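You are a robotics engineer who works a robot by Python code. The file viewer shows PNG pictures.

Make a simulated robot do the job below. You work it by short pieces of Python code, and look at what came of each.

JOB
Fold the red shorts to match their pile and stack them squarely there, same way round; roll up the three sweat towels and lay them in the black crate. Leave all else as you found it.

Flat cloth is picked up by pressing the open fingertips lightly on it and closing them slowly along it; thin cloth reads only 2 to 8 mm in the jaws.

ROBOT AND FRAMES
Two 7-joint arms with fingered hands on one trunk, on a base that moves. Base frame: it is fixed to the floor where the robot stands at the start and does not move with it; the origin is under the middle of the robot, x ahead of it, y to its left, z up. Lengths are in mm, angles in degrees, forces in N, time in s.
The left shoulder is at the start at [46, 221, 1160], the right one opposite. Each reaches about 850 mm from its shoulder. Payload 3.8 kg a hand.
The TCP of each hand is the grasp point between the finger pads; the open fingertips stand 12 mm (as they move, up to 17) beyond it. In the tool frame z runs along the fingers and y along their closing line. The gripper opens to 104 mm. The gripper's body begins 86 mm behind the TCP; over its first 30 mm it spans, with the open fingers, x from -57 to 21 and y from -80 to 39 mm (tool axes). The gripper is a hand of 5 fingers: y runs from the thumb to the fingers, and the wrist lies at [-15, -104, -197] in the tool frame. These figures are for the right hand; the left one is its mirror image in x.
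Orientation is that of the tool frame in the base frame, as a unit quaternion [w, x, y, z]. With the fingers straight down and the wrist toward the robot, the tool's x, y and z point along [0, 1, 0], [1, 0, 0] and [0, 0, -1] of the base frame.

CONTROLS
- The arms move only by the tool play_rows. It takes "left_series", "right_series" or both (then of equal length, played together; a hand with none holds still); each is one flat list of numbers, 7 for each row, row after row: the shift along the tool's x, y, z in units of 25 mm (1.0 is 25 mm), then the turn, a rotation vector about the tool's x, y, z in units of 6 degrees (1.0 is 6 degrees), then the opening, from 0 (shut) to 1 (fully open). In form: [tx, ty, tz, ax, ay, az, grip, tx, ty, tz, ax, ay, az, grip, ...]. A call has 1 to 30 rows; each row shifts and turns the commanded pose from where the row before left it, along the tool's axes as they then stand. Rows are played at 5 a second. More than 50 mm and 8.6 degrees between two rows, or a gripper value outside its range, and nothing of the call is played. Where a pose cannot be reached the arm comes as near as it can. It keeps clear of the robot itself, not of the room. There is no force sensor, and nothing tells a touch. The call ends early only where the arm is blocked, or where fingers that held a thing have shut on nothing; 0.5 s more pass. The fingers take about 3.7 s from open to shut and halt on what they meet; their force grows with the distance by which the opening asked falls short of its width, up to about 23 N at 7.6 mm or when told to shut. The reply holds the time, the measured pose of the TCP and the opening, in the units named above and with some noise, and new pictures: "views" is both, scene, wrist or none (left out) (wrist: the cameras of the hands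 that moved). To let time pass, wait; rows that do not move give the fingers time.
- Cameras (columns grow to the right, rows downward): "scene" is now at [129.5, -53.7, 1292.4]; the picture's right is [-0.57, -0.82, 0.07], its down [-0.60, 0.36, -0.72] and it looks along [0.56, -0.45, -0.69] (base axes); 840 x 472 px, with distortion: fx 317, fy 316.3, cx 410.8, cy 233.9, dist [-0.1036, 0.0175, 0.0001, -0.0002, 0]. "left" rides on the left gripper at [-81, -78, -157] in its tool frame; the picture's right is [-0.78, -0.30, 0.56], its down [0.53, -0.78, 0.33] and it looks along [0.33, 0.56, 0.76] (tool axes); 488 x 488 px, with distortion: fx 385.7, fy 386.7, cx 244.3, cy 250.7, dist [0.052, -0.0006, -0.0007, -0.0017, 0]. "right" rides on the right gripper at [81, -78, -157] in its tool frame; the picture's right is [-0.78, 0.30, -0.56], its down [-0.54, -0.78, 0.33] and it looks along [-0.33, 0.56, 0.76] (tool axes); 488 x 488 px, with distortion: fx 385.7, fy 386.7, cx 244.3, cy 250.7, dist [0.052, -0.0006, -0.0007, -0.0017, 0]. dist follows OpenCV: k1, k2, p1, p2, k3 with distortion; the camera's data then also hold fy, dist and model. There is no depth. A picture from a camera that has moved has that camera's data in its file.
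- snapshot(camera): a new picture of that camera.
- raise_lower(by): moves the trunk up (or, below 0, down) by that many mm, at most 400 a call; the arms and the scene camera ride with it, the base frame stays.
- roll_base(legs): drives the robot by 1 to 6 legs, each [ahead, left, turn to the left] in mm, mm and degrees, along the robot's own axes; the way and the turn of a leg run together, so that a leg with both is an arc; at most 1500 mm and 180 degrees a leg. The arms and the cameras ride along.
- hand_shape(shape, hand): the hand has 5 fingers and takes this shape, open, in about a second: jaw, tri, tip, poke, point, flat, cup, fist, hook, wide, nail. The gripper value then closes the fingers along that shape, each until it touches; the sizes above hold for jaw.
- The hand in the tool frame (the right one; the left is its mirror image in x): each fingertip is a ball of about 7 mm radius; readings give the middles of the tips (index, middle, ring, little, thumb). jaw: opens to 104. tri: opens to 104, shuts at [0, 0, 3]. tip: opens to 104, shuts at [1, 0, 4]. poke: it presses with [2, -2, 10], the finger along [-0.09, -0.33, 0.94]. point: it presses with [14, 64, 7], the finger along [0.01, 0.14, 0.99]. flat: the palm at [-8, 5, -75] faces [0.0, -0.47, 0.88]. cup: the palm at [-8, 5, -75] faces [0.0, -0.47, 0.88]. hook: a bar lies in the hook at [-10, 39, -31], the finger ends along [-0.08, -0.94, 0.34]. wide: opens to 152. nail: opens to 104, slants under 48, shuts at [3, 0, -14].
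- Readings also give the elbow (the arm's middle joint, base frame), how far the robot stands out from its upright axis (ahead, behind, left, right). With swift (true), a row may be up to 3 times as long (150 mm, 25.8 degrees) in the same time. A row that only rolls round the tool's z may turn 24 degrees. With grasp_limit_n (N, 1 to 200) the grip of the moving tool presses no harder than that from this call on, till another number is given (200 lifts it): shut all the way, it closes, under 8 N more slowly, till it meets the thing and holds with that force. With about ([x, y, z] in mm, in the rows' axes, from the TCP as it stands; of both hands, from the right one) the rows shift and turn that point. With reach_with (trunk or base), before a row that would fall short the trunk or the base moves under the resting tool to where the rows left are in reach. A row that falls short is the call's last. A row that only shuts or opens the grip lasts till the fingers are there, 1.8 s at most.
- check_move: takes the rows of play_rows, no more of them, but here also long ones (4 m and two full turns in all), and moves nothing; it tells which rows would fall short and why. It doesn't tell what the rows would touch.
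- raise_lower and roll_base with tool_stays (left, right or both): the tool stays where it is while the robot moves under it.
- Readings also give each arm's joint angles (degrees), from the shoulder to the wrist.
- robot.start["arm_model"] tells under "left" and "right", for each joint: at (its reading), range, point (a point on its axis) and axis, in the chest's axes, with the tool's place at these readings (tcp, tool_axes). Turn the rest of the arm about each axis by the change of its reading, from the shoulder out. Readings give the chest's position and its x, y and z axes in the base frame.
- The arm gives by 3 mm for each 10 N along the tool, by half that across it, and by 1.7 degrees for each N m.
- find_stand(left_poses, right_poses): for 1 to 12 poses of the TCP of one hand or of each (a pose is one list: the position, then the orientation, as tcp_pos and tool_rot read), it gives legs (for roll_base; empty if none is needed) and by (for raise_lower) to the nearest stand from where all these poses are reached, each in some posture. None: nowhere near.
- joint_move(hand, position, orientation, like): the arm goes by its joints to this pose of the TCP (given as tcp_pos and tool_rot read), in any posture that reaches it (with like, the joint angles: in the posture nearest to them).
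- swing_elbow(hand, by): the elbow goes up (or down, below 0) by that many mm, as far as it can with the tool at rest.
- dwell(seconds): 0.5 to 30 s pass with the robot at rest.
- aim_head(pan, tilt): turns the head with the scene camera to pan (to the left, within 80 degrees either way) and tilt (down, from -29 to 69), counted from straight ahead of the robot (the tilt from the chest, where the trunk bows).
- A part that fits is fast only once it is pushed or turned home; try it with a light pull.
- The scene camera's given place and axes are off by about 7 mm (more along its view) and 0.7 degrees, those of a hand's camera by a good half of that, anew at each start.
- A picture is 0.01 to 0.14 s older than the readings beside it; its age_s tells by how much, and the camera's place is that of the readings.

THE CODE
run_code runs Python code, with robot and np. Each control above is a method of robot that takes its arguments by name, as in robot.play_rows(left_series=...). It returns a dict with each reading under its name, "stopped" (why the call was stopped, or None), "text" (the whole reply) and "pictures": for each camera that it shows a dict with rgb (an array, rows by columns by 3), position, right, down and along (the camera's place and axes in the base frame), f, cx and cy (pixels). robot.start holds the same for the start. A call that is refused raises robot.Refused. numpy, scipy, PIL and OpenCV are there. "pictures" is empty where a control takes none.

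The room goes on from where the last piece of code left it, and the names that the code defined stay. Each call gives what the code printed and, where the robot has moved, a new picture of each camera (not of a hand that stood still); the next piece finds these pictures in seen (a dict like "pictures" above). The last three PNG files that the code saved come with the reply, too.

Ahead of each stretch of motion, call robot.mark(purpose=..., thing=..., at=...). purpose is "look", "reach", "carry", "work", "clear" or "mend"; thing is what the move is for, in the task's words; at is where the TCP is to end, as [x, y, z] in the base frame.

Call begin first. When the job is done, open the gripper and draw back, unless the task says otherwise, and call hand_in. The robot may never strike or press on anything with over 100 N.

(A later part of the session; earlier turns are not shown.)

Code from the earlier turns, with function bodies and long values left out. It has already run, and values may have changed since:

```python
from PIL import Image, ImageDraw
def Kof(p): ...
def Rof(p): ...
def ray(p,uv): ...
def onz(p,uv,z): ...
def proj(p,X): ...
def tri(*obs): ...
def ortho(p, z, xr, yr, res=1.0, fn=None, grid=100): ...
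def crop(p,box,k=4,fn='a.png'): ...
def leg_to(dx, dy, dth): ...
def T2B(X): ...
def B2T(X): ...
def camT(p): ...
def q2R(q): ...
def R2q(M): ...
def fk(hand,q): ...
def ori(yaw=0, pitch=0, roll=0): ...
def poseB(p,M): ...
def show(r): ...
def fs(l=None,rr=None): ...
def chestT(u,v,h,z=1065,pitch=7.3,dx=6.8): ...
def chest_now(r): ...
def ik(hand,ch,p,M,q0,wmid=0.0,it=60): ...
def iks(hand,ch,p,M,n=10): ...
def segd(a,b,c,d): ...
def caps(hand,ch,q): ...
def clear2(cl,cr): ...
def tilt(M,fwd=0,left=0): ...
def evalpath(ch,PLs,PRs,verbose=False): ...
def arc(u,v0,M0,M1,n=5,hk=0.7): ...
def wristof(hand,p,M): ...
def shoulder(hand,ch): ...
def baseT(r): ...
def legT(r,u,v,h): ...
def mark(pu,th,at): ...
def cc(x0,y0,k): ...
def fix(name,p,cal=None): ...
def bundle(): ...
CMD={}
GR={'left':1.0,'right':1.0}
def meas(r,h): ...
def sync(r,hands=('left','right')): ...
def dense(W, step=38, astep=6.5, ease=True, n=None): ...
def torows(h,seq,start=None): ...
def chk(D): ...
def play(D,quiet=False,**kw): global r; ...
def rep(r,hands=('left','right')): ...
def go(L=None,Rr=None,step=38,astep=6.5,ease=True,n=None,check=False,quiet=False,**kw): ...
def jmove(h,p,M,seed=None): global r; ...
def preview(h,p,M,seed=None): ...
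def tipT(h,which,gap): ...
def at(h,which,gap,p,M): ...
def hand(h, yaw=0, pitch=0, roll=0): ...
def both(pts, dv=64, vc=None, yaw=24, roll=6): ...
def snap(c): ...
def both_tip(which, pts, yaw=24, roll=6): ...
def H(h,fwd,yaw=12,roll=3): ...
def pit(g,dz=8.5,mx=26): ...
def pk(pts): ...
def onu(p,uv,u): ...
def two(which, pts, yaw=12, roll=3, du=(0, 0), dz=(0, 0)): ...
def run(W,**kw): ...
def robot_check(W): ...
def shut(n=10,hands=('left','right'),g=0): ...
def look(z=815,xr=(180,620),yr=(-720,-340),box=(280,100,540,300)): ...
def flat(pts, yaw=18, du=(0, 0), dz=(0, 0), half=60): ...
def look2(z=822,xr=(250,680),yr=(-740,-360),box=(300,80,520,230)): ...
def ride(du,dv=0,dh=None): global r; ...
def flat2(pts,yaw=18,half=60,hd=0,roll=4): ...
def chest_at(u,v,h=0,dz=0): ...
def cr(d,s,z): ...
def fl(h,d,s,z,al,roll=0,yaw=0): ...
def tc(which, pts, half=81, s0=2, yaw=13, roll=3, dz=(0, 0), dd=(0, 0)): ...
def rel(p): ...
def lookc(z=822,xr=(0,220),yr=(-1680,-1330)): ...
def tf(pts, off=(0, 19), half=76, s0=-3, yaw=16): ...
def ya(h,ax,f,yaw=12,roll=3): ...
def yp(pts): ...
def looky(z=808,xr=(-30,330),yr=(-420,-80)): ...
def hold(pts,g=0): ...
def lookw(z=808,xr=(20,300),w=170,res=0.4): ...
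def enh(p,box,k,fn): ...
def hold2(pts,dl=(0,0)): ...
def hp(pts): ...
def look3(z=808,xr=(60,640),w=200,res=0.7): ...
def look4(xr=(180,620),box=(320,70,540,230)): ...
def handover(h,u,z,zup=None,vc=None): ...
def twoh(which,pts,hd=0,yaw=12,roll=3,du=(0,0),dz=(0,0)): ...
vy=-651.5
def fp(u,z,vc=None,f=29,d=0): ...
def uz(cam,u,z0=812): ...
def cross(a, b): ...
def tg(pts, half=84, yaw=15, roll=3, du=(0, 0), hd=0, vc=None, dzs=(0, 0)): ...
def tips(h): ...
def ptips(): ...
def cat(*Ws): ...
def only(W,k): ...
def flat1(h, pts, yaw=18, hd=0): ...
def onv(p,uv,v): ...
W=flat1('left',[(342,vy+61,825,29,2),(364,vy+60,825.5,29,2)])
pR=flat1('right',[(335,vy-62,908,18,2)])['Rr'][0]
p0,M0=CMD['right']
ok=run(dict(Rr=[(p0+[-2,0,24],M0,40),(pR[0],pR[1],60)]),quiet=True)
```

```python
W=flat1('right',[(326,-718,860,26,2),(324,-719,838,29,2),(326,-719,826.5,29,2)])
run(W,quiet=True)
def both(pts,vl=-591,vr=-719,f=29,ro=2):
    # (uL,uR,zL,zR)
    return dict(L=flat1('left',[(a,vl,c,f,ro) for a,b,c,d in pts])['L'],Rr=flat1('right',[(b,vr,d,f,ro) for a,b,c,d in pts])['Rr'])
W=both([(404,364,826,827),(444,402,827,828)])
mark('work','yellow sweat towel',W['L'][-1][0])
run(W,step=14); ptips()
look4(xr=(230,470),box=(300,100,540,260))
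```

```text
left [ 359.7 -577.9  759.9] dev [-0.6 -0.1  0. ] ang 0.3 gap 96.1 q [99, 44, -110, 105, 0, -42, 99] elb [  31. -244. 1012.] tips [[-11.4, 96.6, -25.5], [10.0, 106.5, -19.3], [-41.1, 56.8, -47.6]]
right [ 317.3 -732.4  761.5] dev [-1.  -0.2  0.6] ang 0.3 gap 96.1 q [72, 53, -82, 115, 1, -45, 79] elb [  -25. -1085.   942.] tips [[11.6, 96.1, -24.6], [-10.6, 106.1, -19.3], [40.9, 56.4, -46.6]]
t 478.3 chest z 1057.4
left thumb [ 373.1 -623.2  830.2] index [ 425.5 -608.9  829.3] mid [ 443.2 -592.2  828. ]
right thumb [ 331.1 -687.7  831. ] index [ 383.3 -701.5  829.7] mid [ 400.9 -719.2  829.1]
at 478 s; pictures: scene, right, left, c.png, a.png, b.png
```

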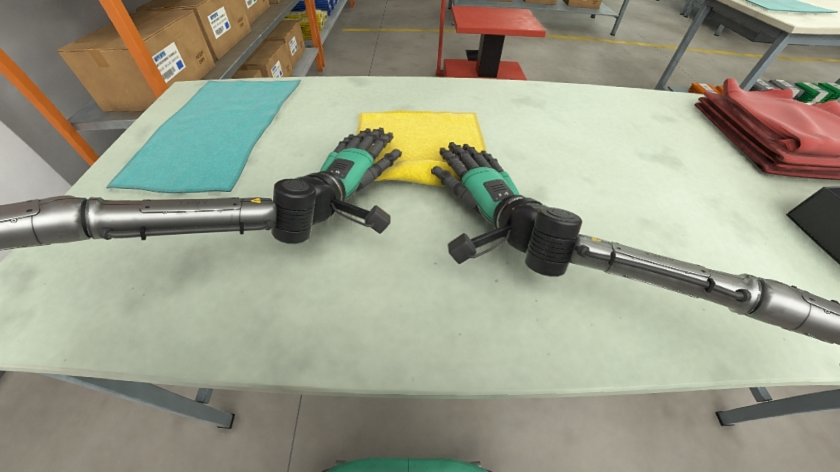

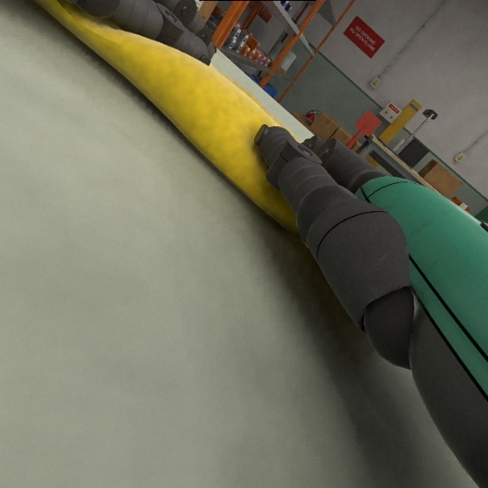

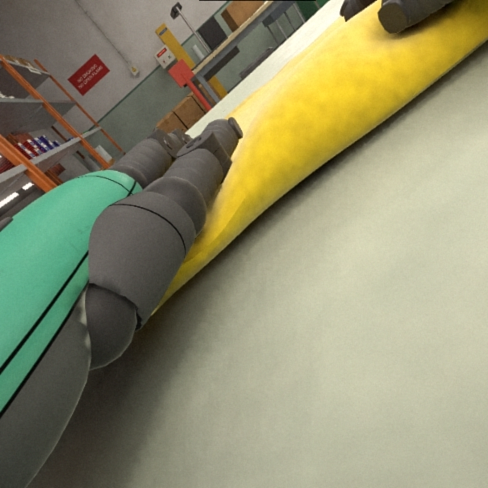

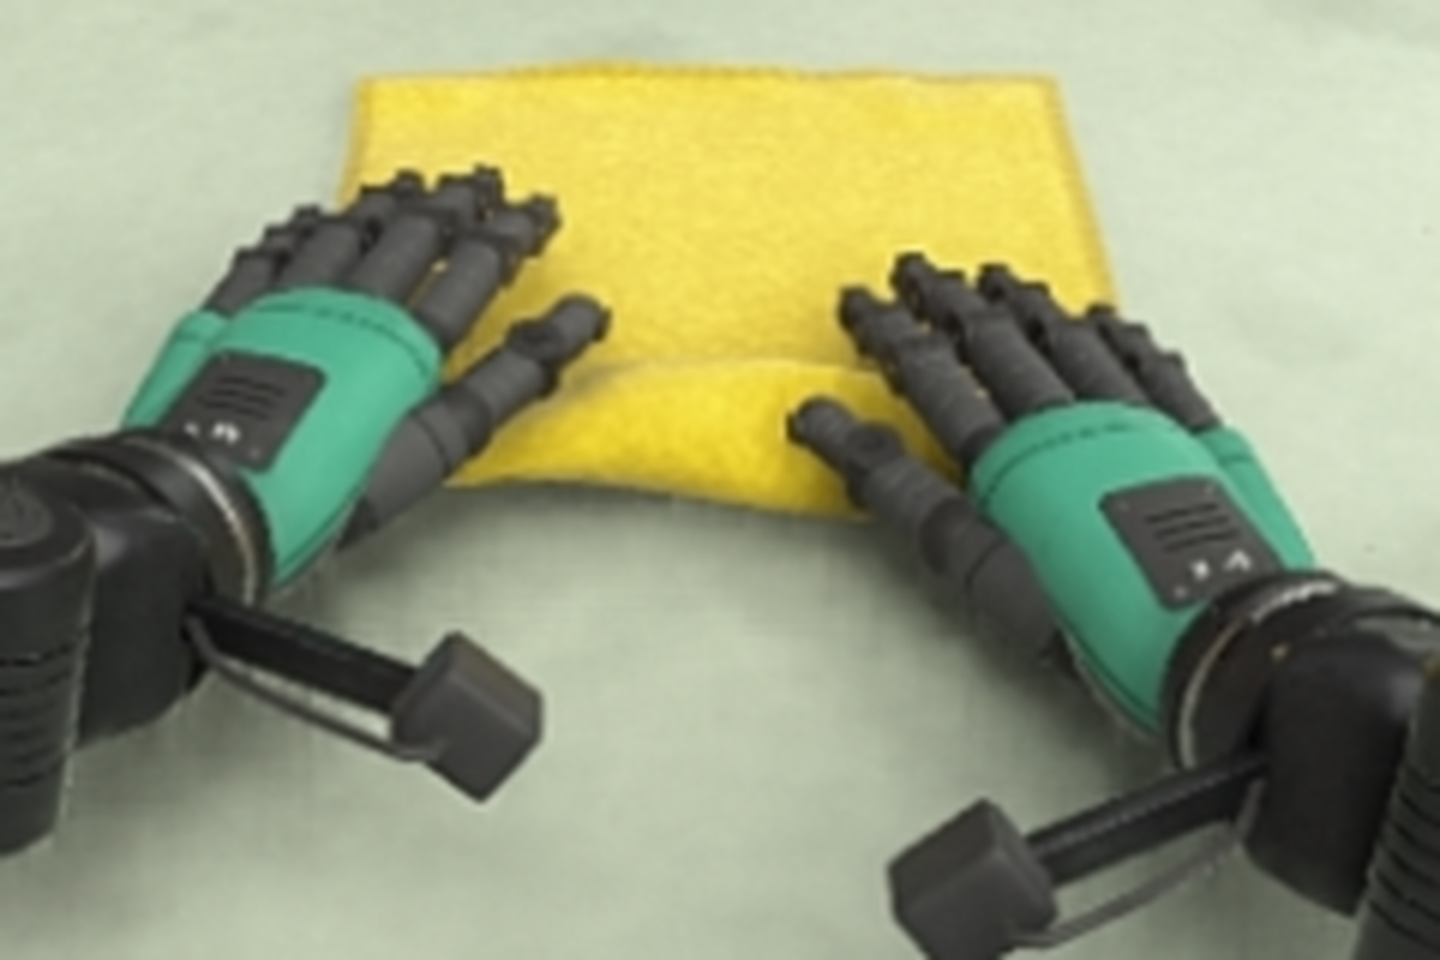

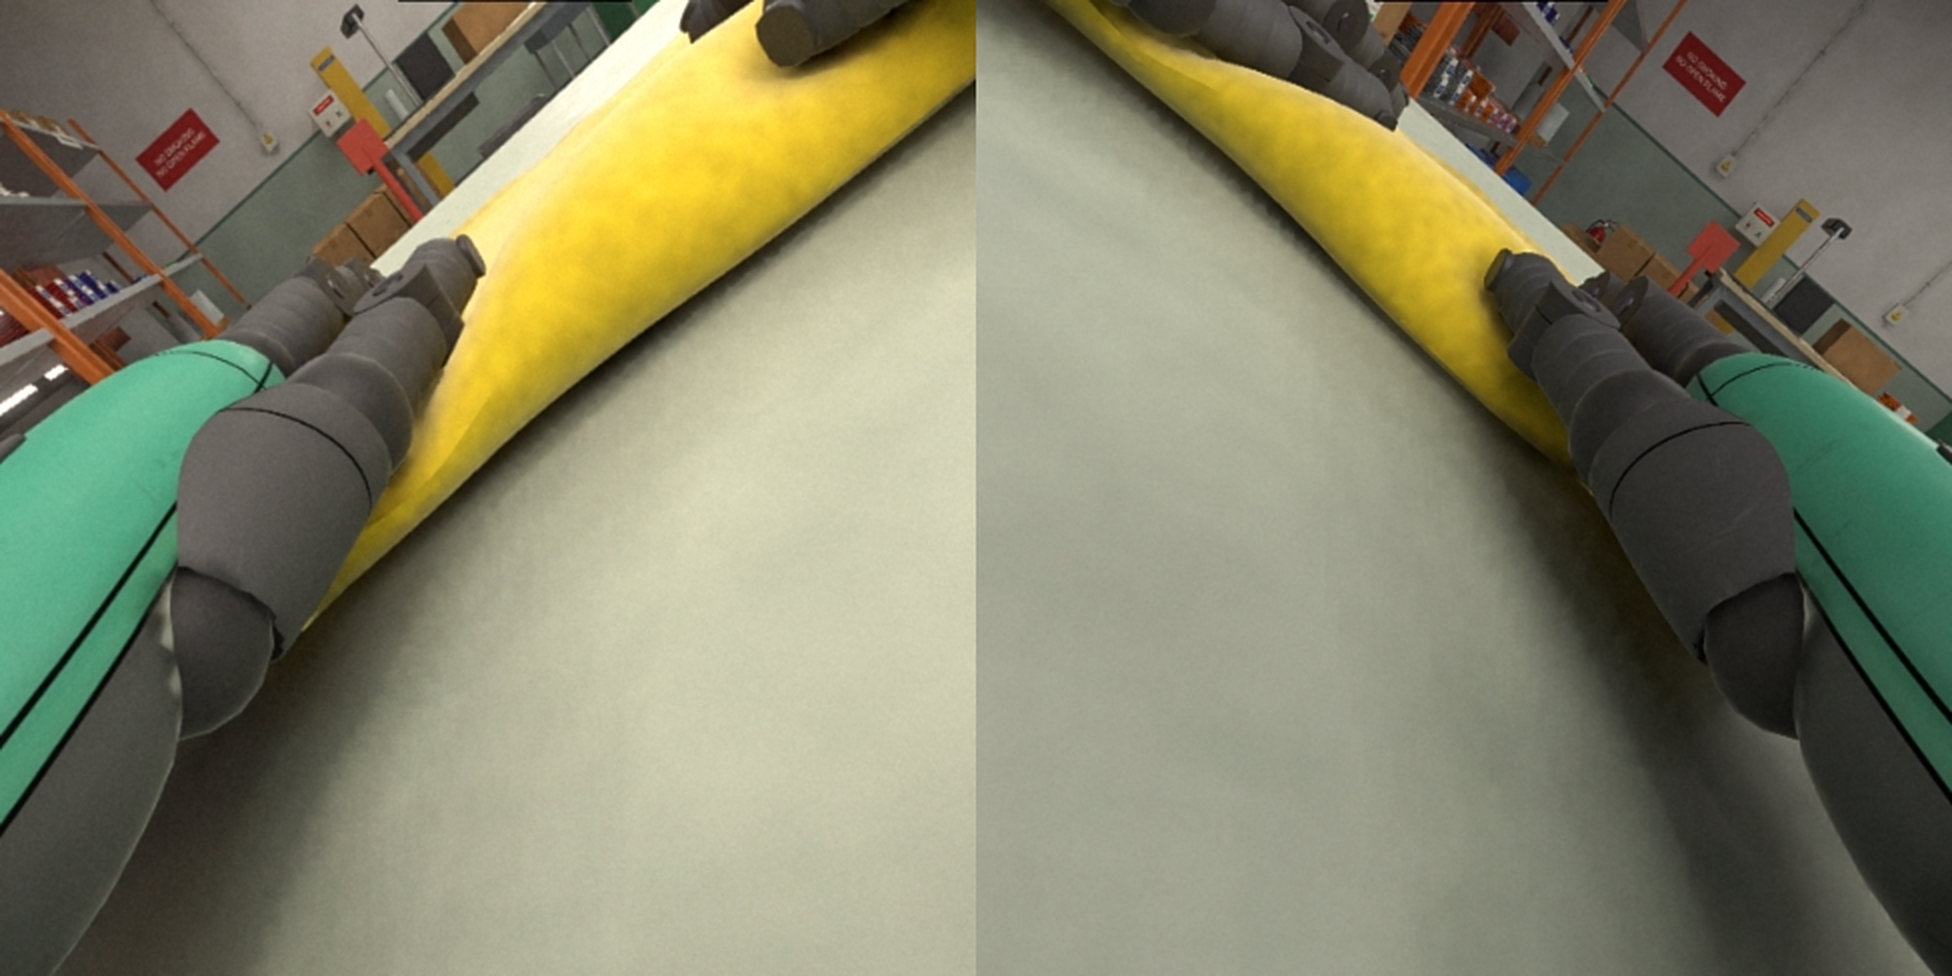

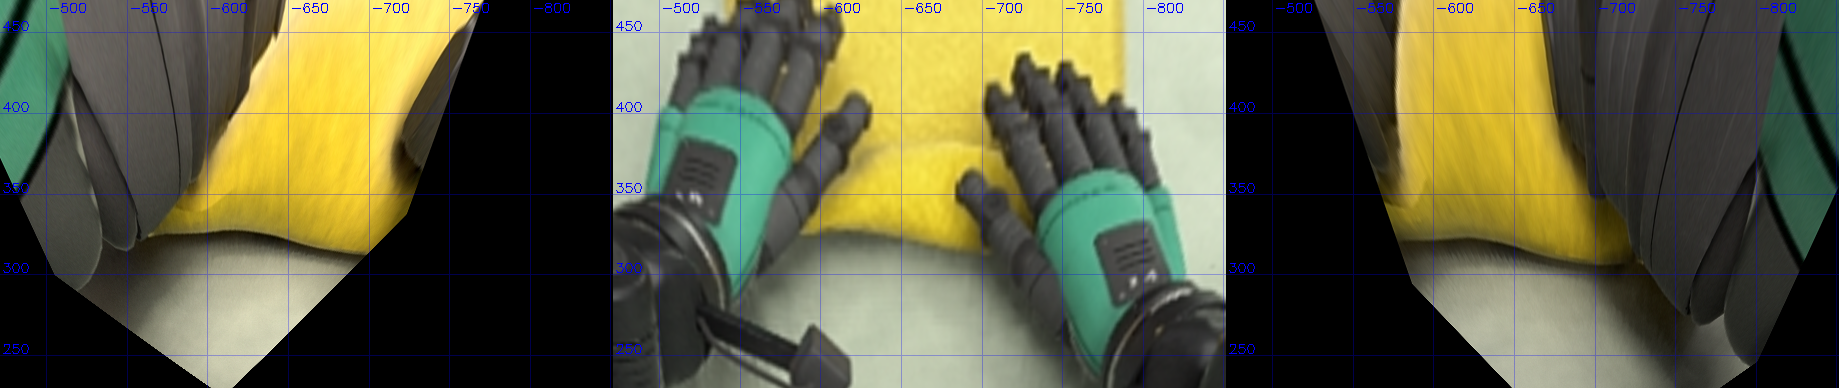

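```python
W=both([(456,418,831,832),(492,464,834,835)],vl=-594,vr=-722)
run(W,step=14); ptips()
look4(xr=(280,600),box=(300,90,540,250))
```

```text
left [ 407.3 -580.3  766.3] dev [-1.   0.5 -0.6] ang 0.3 gap 96.1 q [100, 39, -110, 94, 4, -36, 98] elb [  48. -267. 1017.] tips [[-11.4, 96.6, -25.5], [10.0, 106.5, -19.3], [-39.9, 56.3, -46.2]]
right [ 380.2 -735.6  768.8] dev [-0.1 -0.4  0.9] ang 0.2 gap 96.1 q [78, 47, -83, 102, 7, -38, 75] elb [    3. -1063.   950.] tips [[11.6, 96.1, -24.6], [-10.6, 106.1, -19.3], [40.9, 56.4, -46.6]]
t 480.1 chest z 1058.2
left thumb [ 421.4 -624.5  835.2] index [ 473.3 -611.2  835.6] mid [ 490.9 -594.4  834.3]
right thumb [ 393.7 -690.9  838.4] index [ 445.9 -704.8  837.4] mid [ 463.5 -722.4  836.7]
at 480 s; pictures: scene, right, left, c.png, a.png, b.png
```

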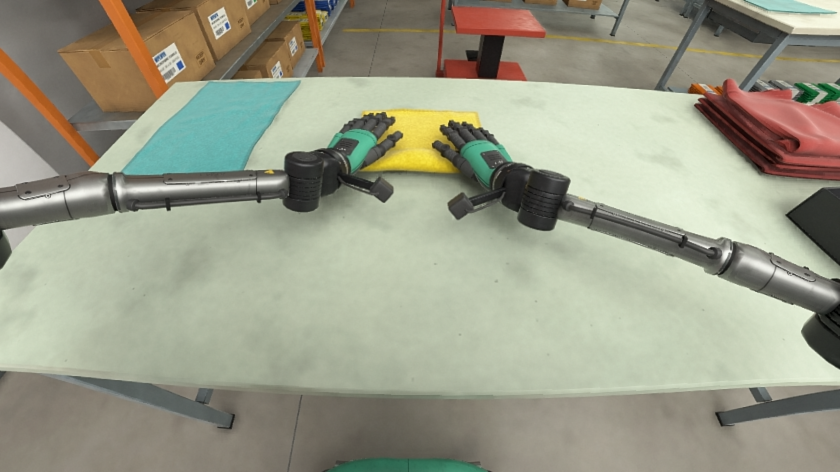

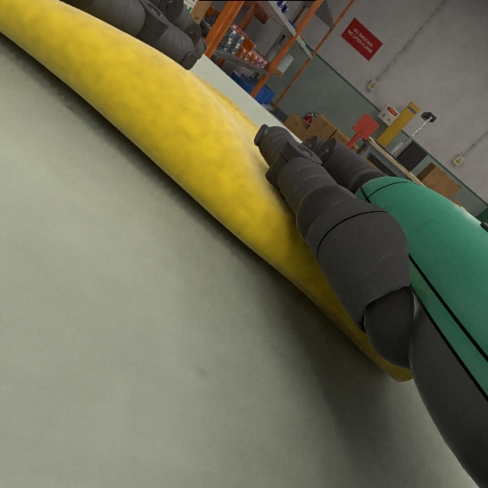

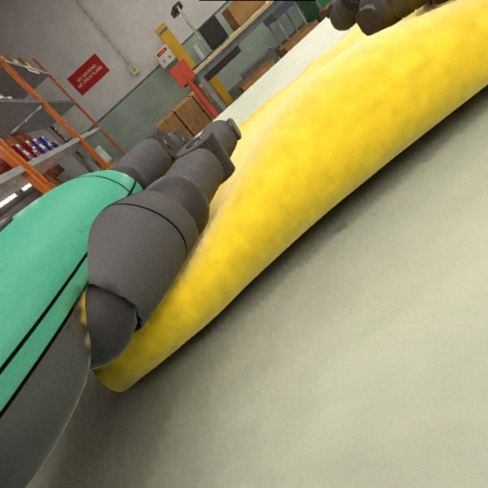

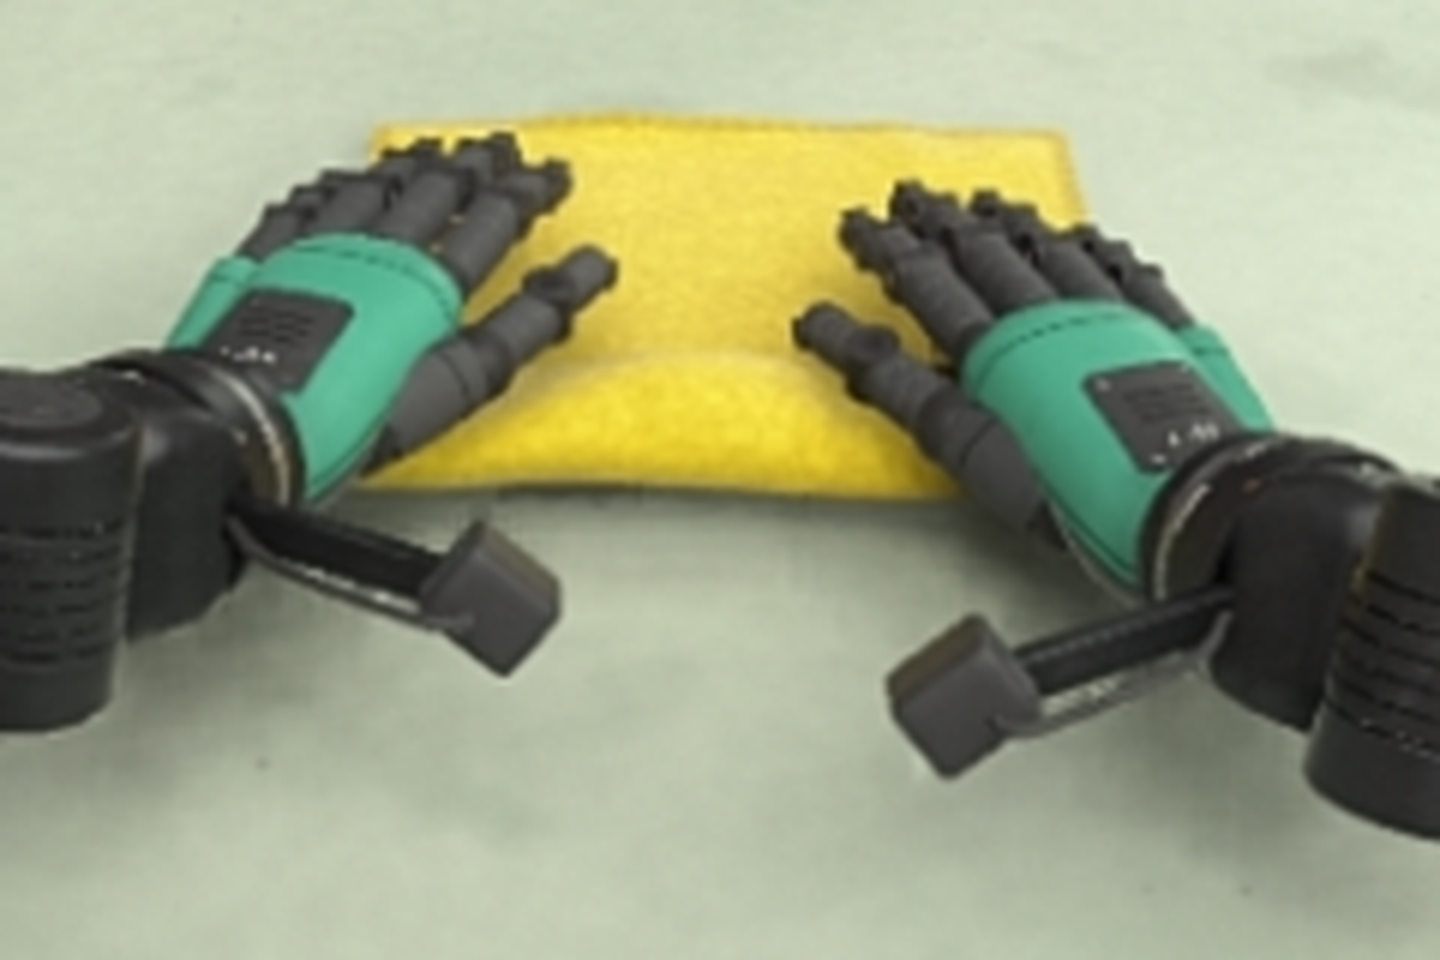

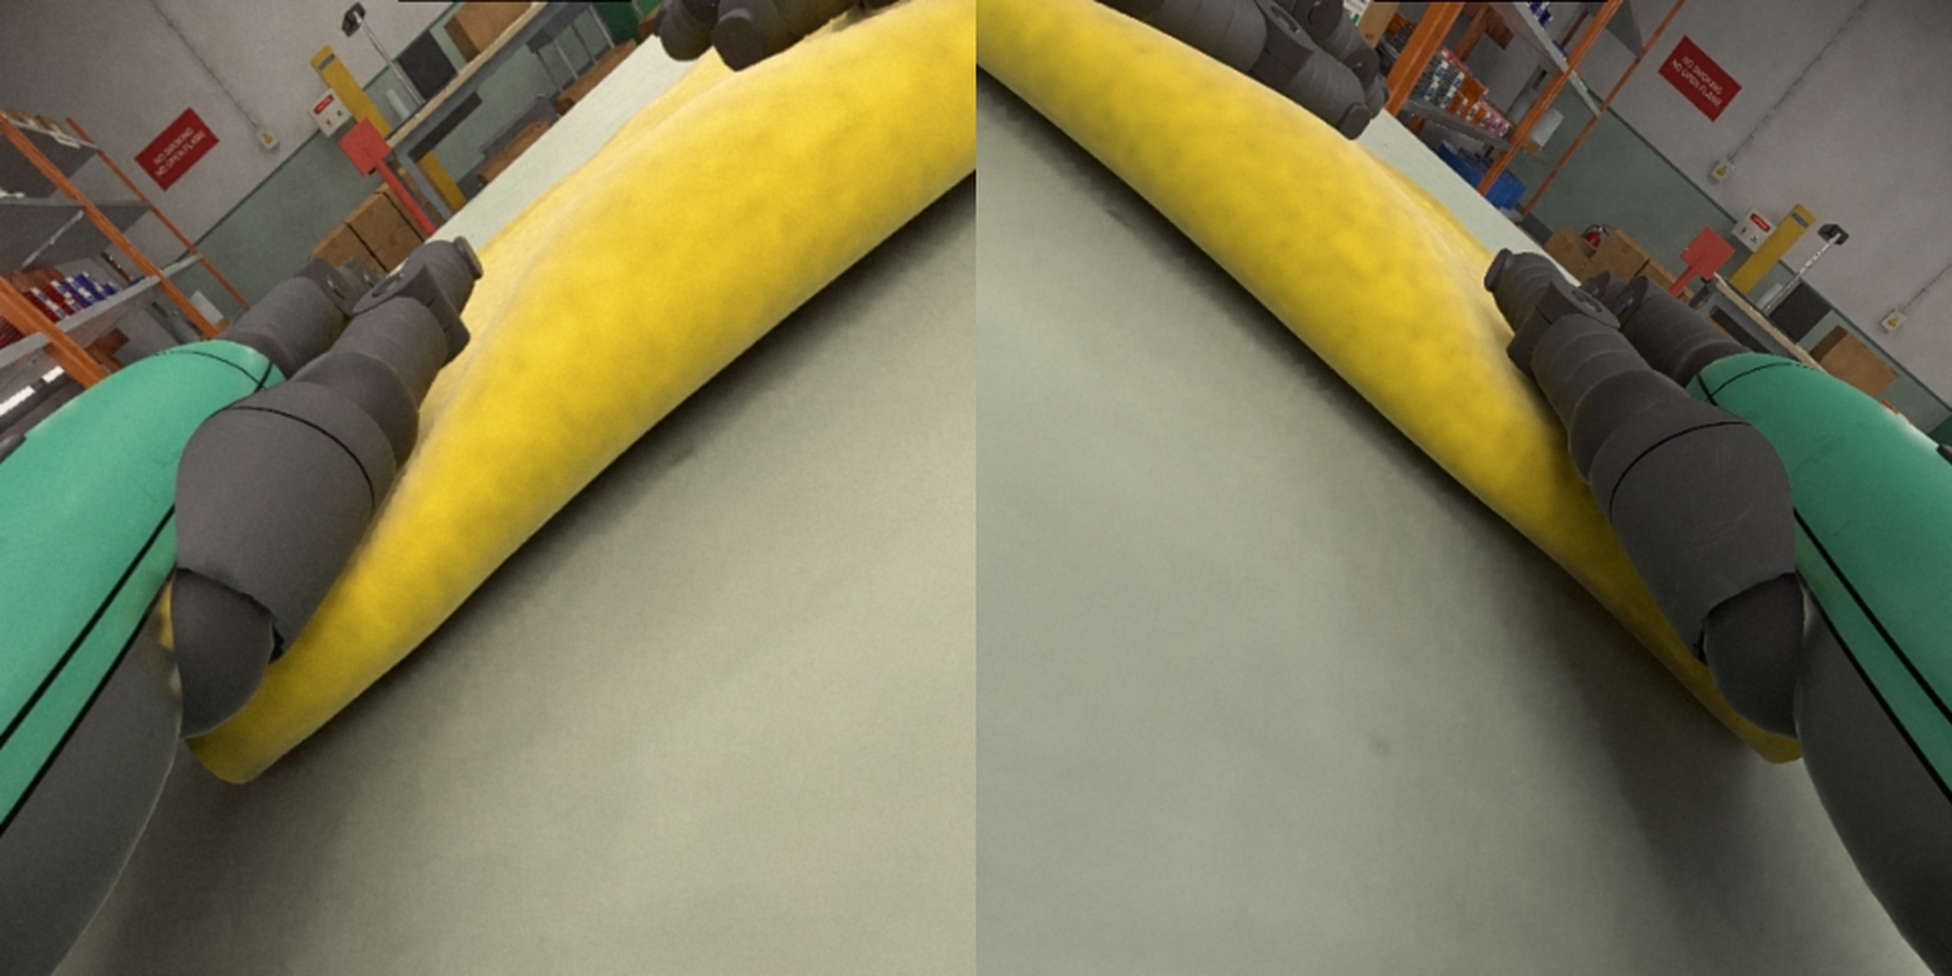

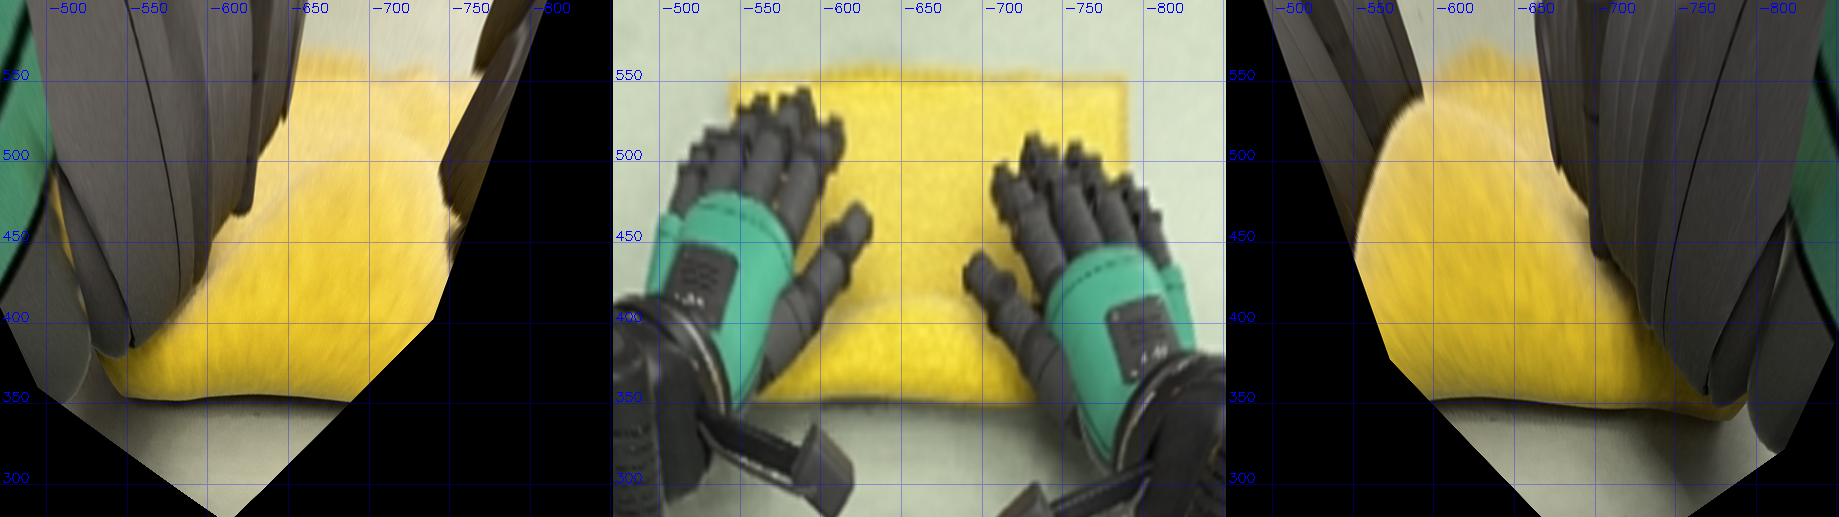

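```python
def step_back(h,u,v,z,up=24,f=29,ro=2,hd=0):
    k='L' if h=='left' else 'Rr'; p0,M0=CMD[h]; w=flat1(h,[(u,v,z,f,ro)],hd=hd)[k][0]
    top=max(p0[2],w[0][2])+up
    a=p0.copy(); a[2]=top-7; a[:2]+=0.07*(w[0]-p0)[:2]
    m=(p0+w[0])/2; m[2]=top
    b=w[0].copy(); b[2]=top-9; b[:2]-=0.04*(w[0]-p0)[:2]
    return run({k:[(a,M0,104),(m,w[1],104),(b,w[1],104),w]},quiet=True)
step_back('left',399,-599,833)
Image.fromarray(snap('left')['rgb']).resize((976,976),Image.LANCZOS).save('d.png')
step_back('right',394,-725,833)
ptips()
look4(xr=(280,600),box=(300,90,540,250))
```

```text
left thumb [ 328.4 -629.5  834.3] index [ 380.2 -616.2  834.8] mid [ 397.9 -599.4  833.5]
right thumb [ 322.8 -694.2  836.4] index [ 374.9 -708.2  835.6] mid [ 392.5 -725.8  835.1]
at 483 s; pictures: scene, right, left, c.png, a.png, b.png
```

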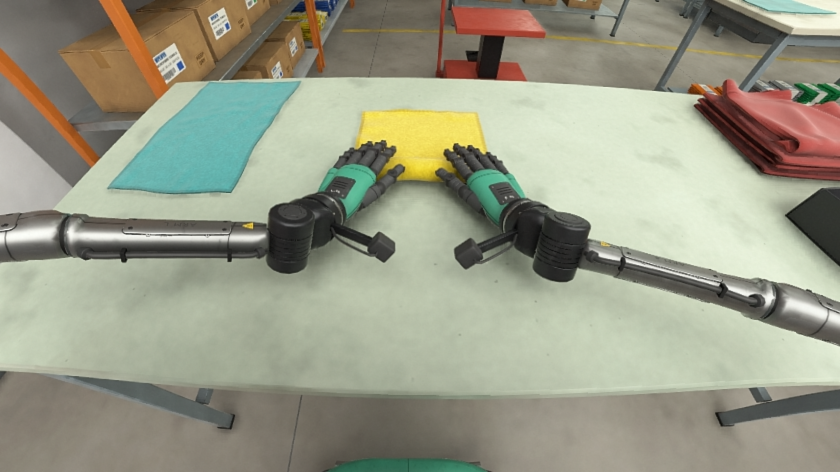

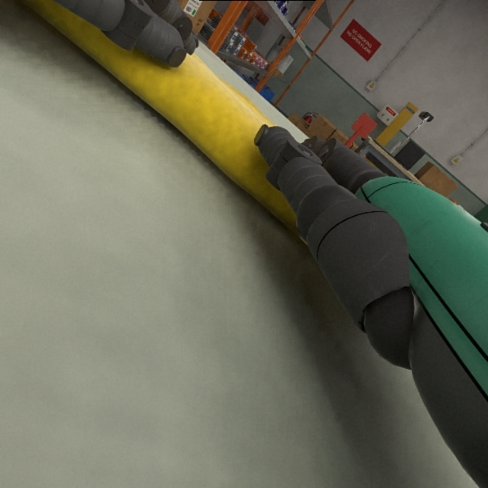

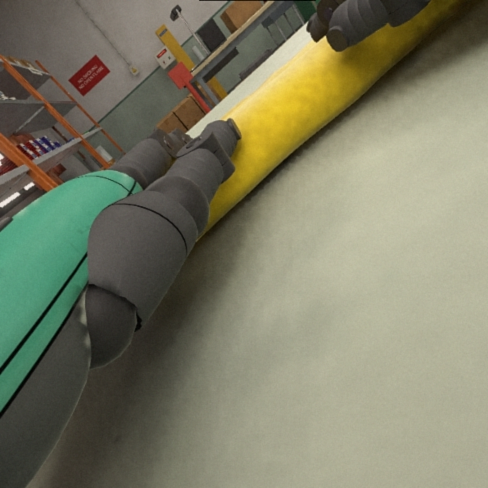

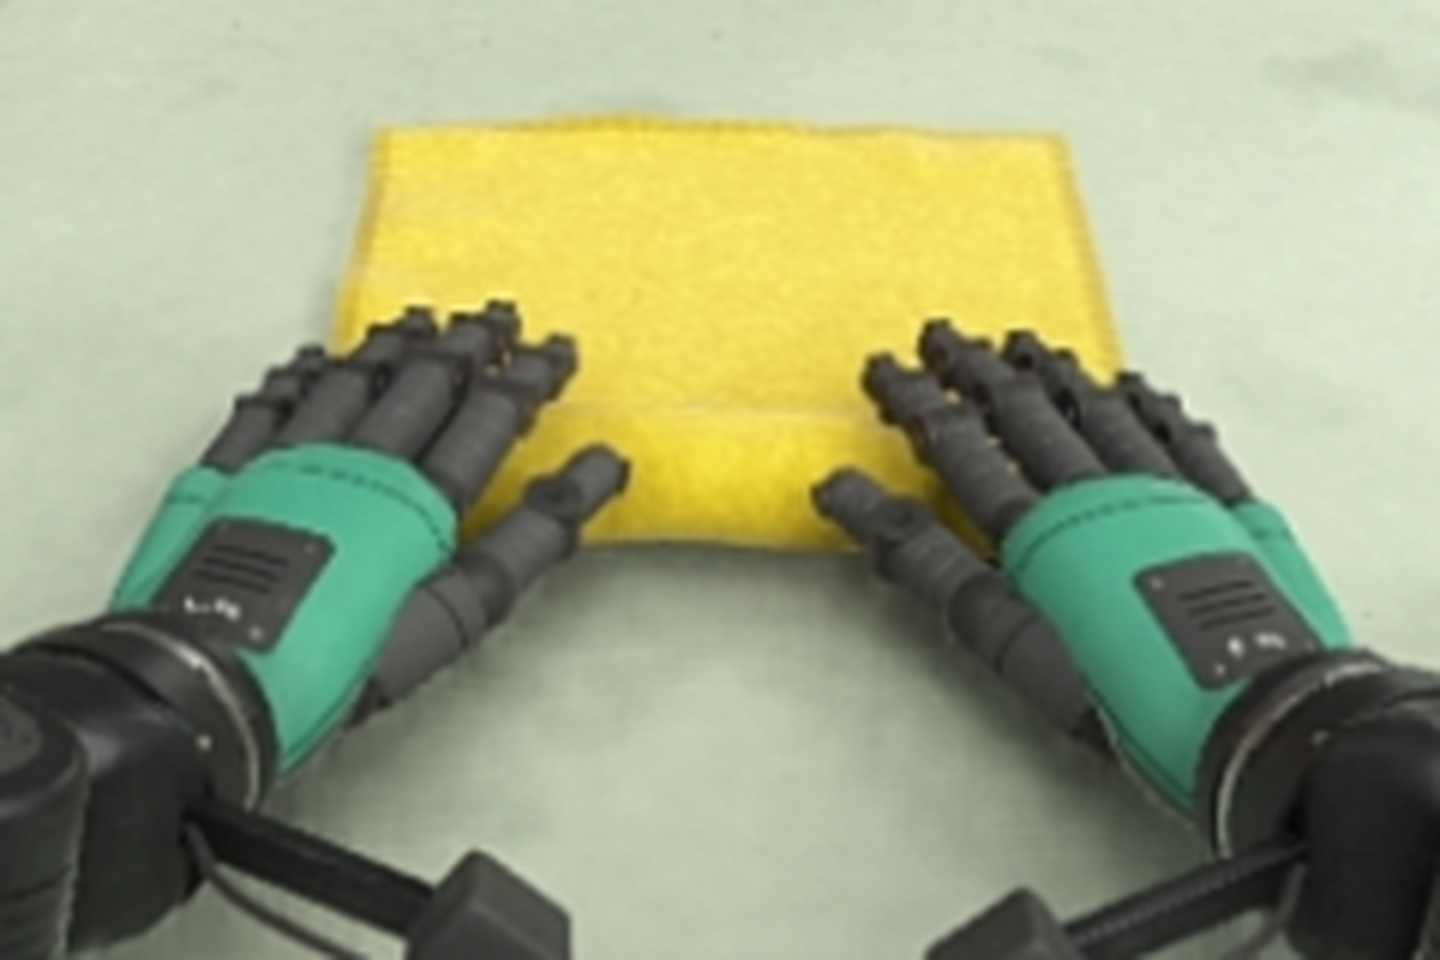

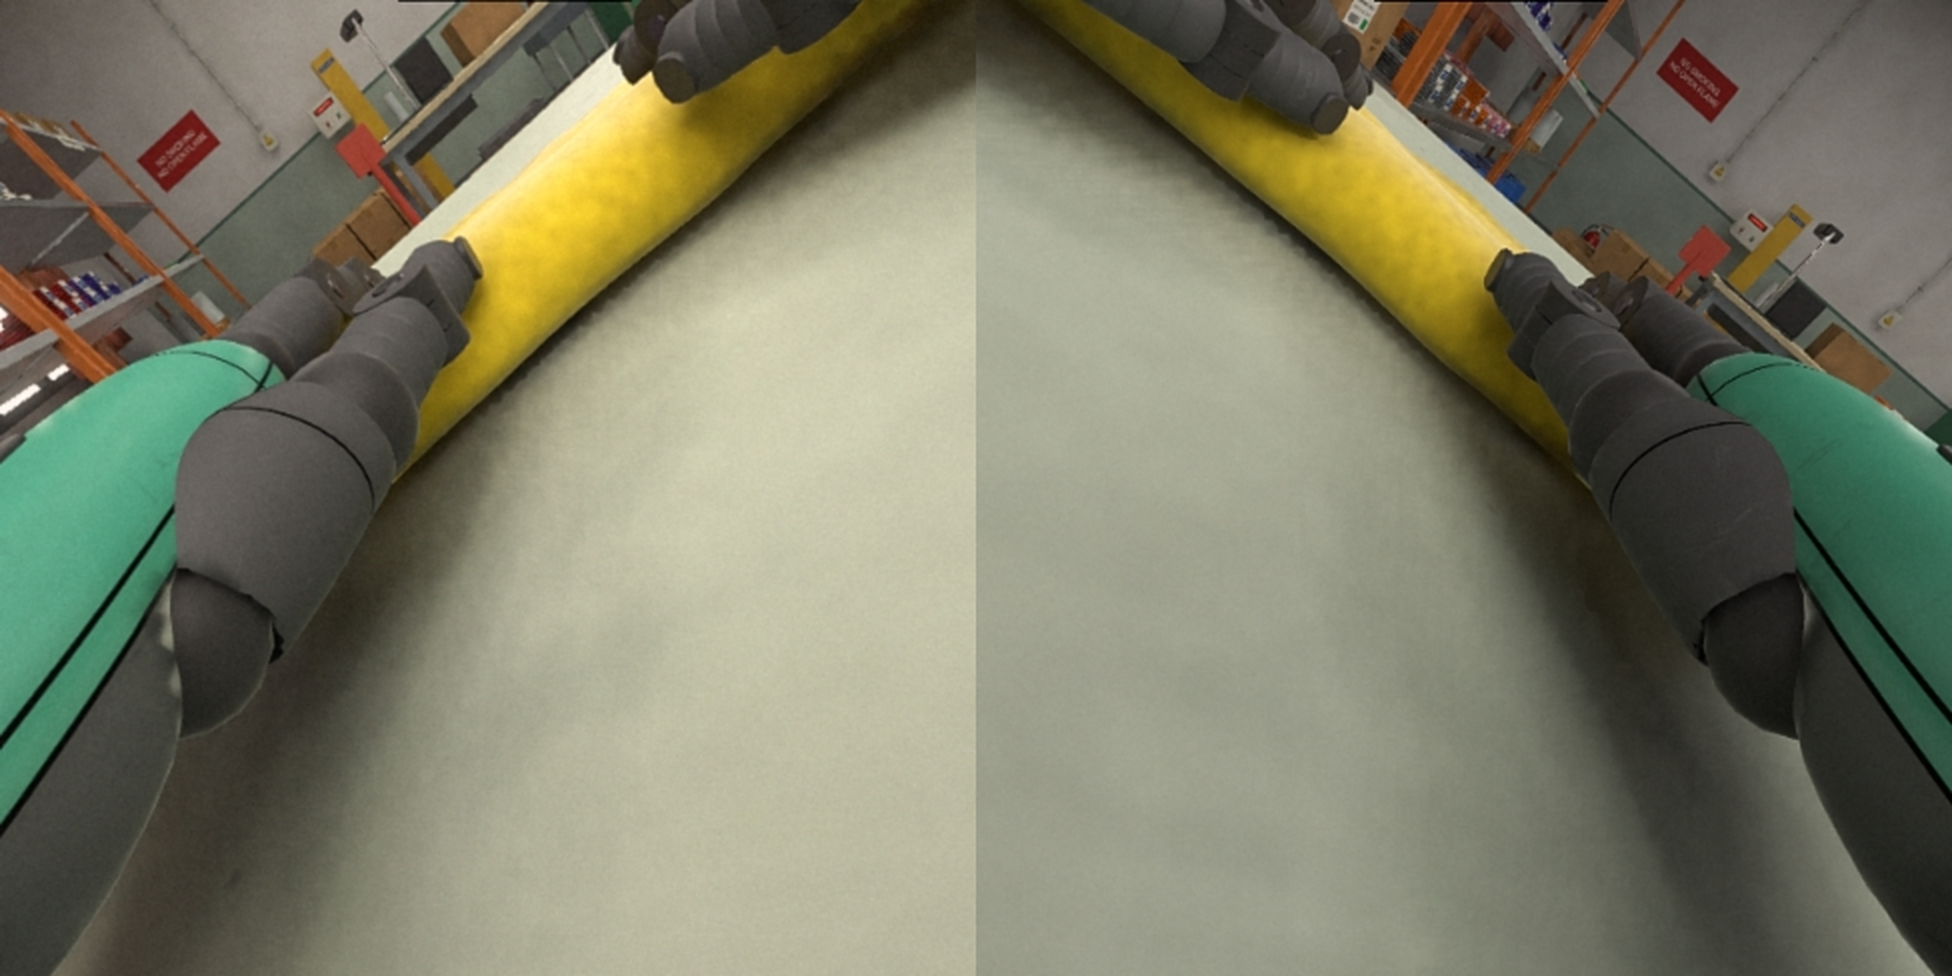

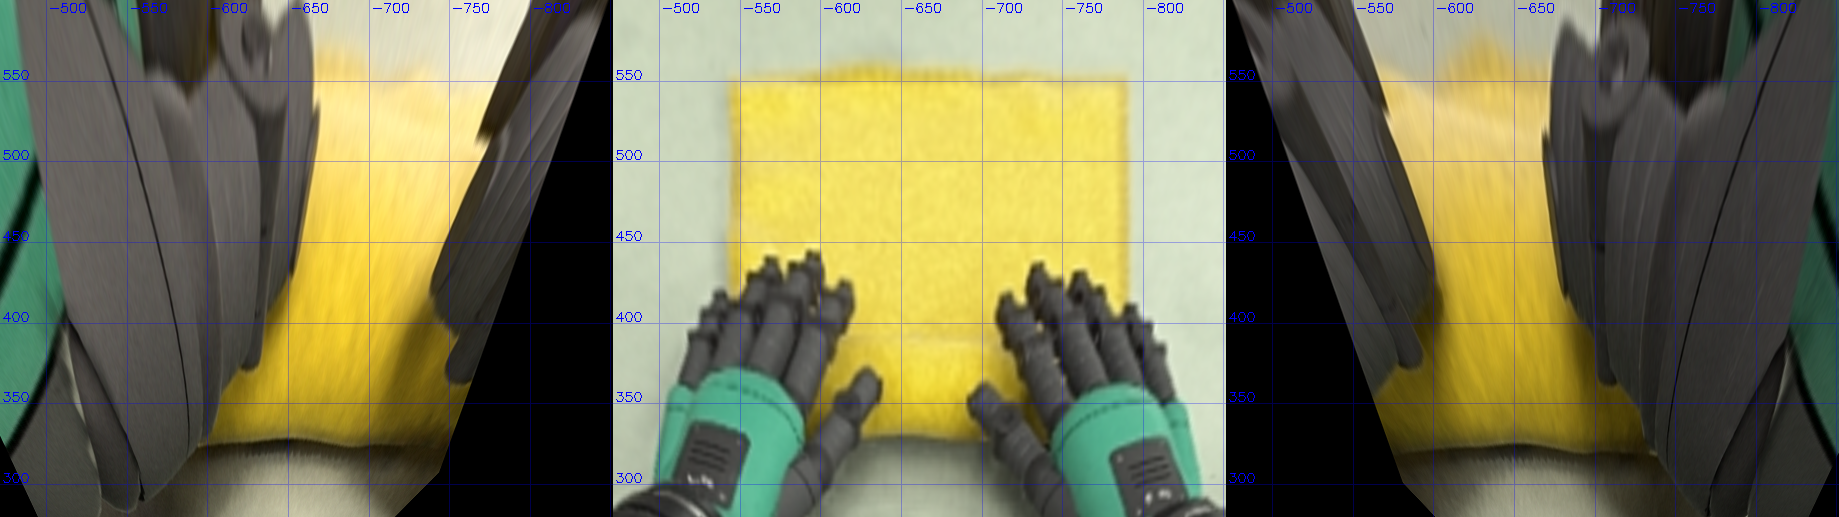

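```python
W=both([(440,436,834.5,834.5),(480,477,836,836)],vl=-601,vr=-727)
mark('work','yellow sweat towel',[585,-665,841])
run(W,step=18,quiet=True)
ride(55,-8,0)
ptips()
look4(xr=(300,620),box=(300,90,540,250))
```

```text
base [-225.2 -653.8   -0.4] None
left thumb [ 463.7 -642.1  837.9] index [ 515.6 -628.9  838.5] mid [ 533.3 -612.2  837.2]
right thumb [ 459.7 -706.4  839.1] index [ 512.3 -720.2  838.4] mid [ 529.8 -737.9  837.8]
at 487 s; pictures: scene, right, left, c.png, a.png, b.png
```

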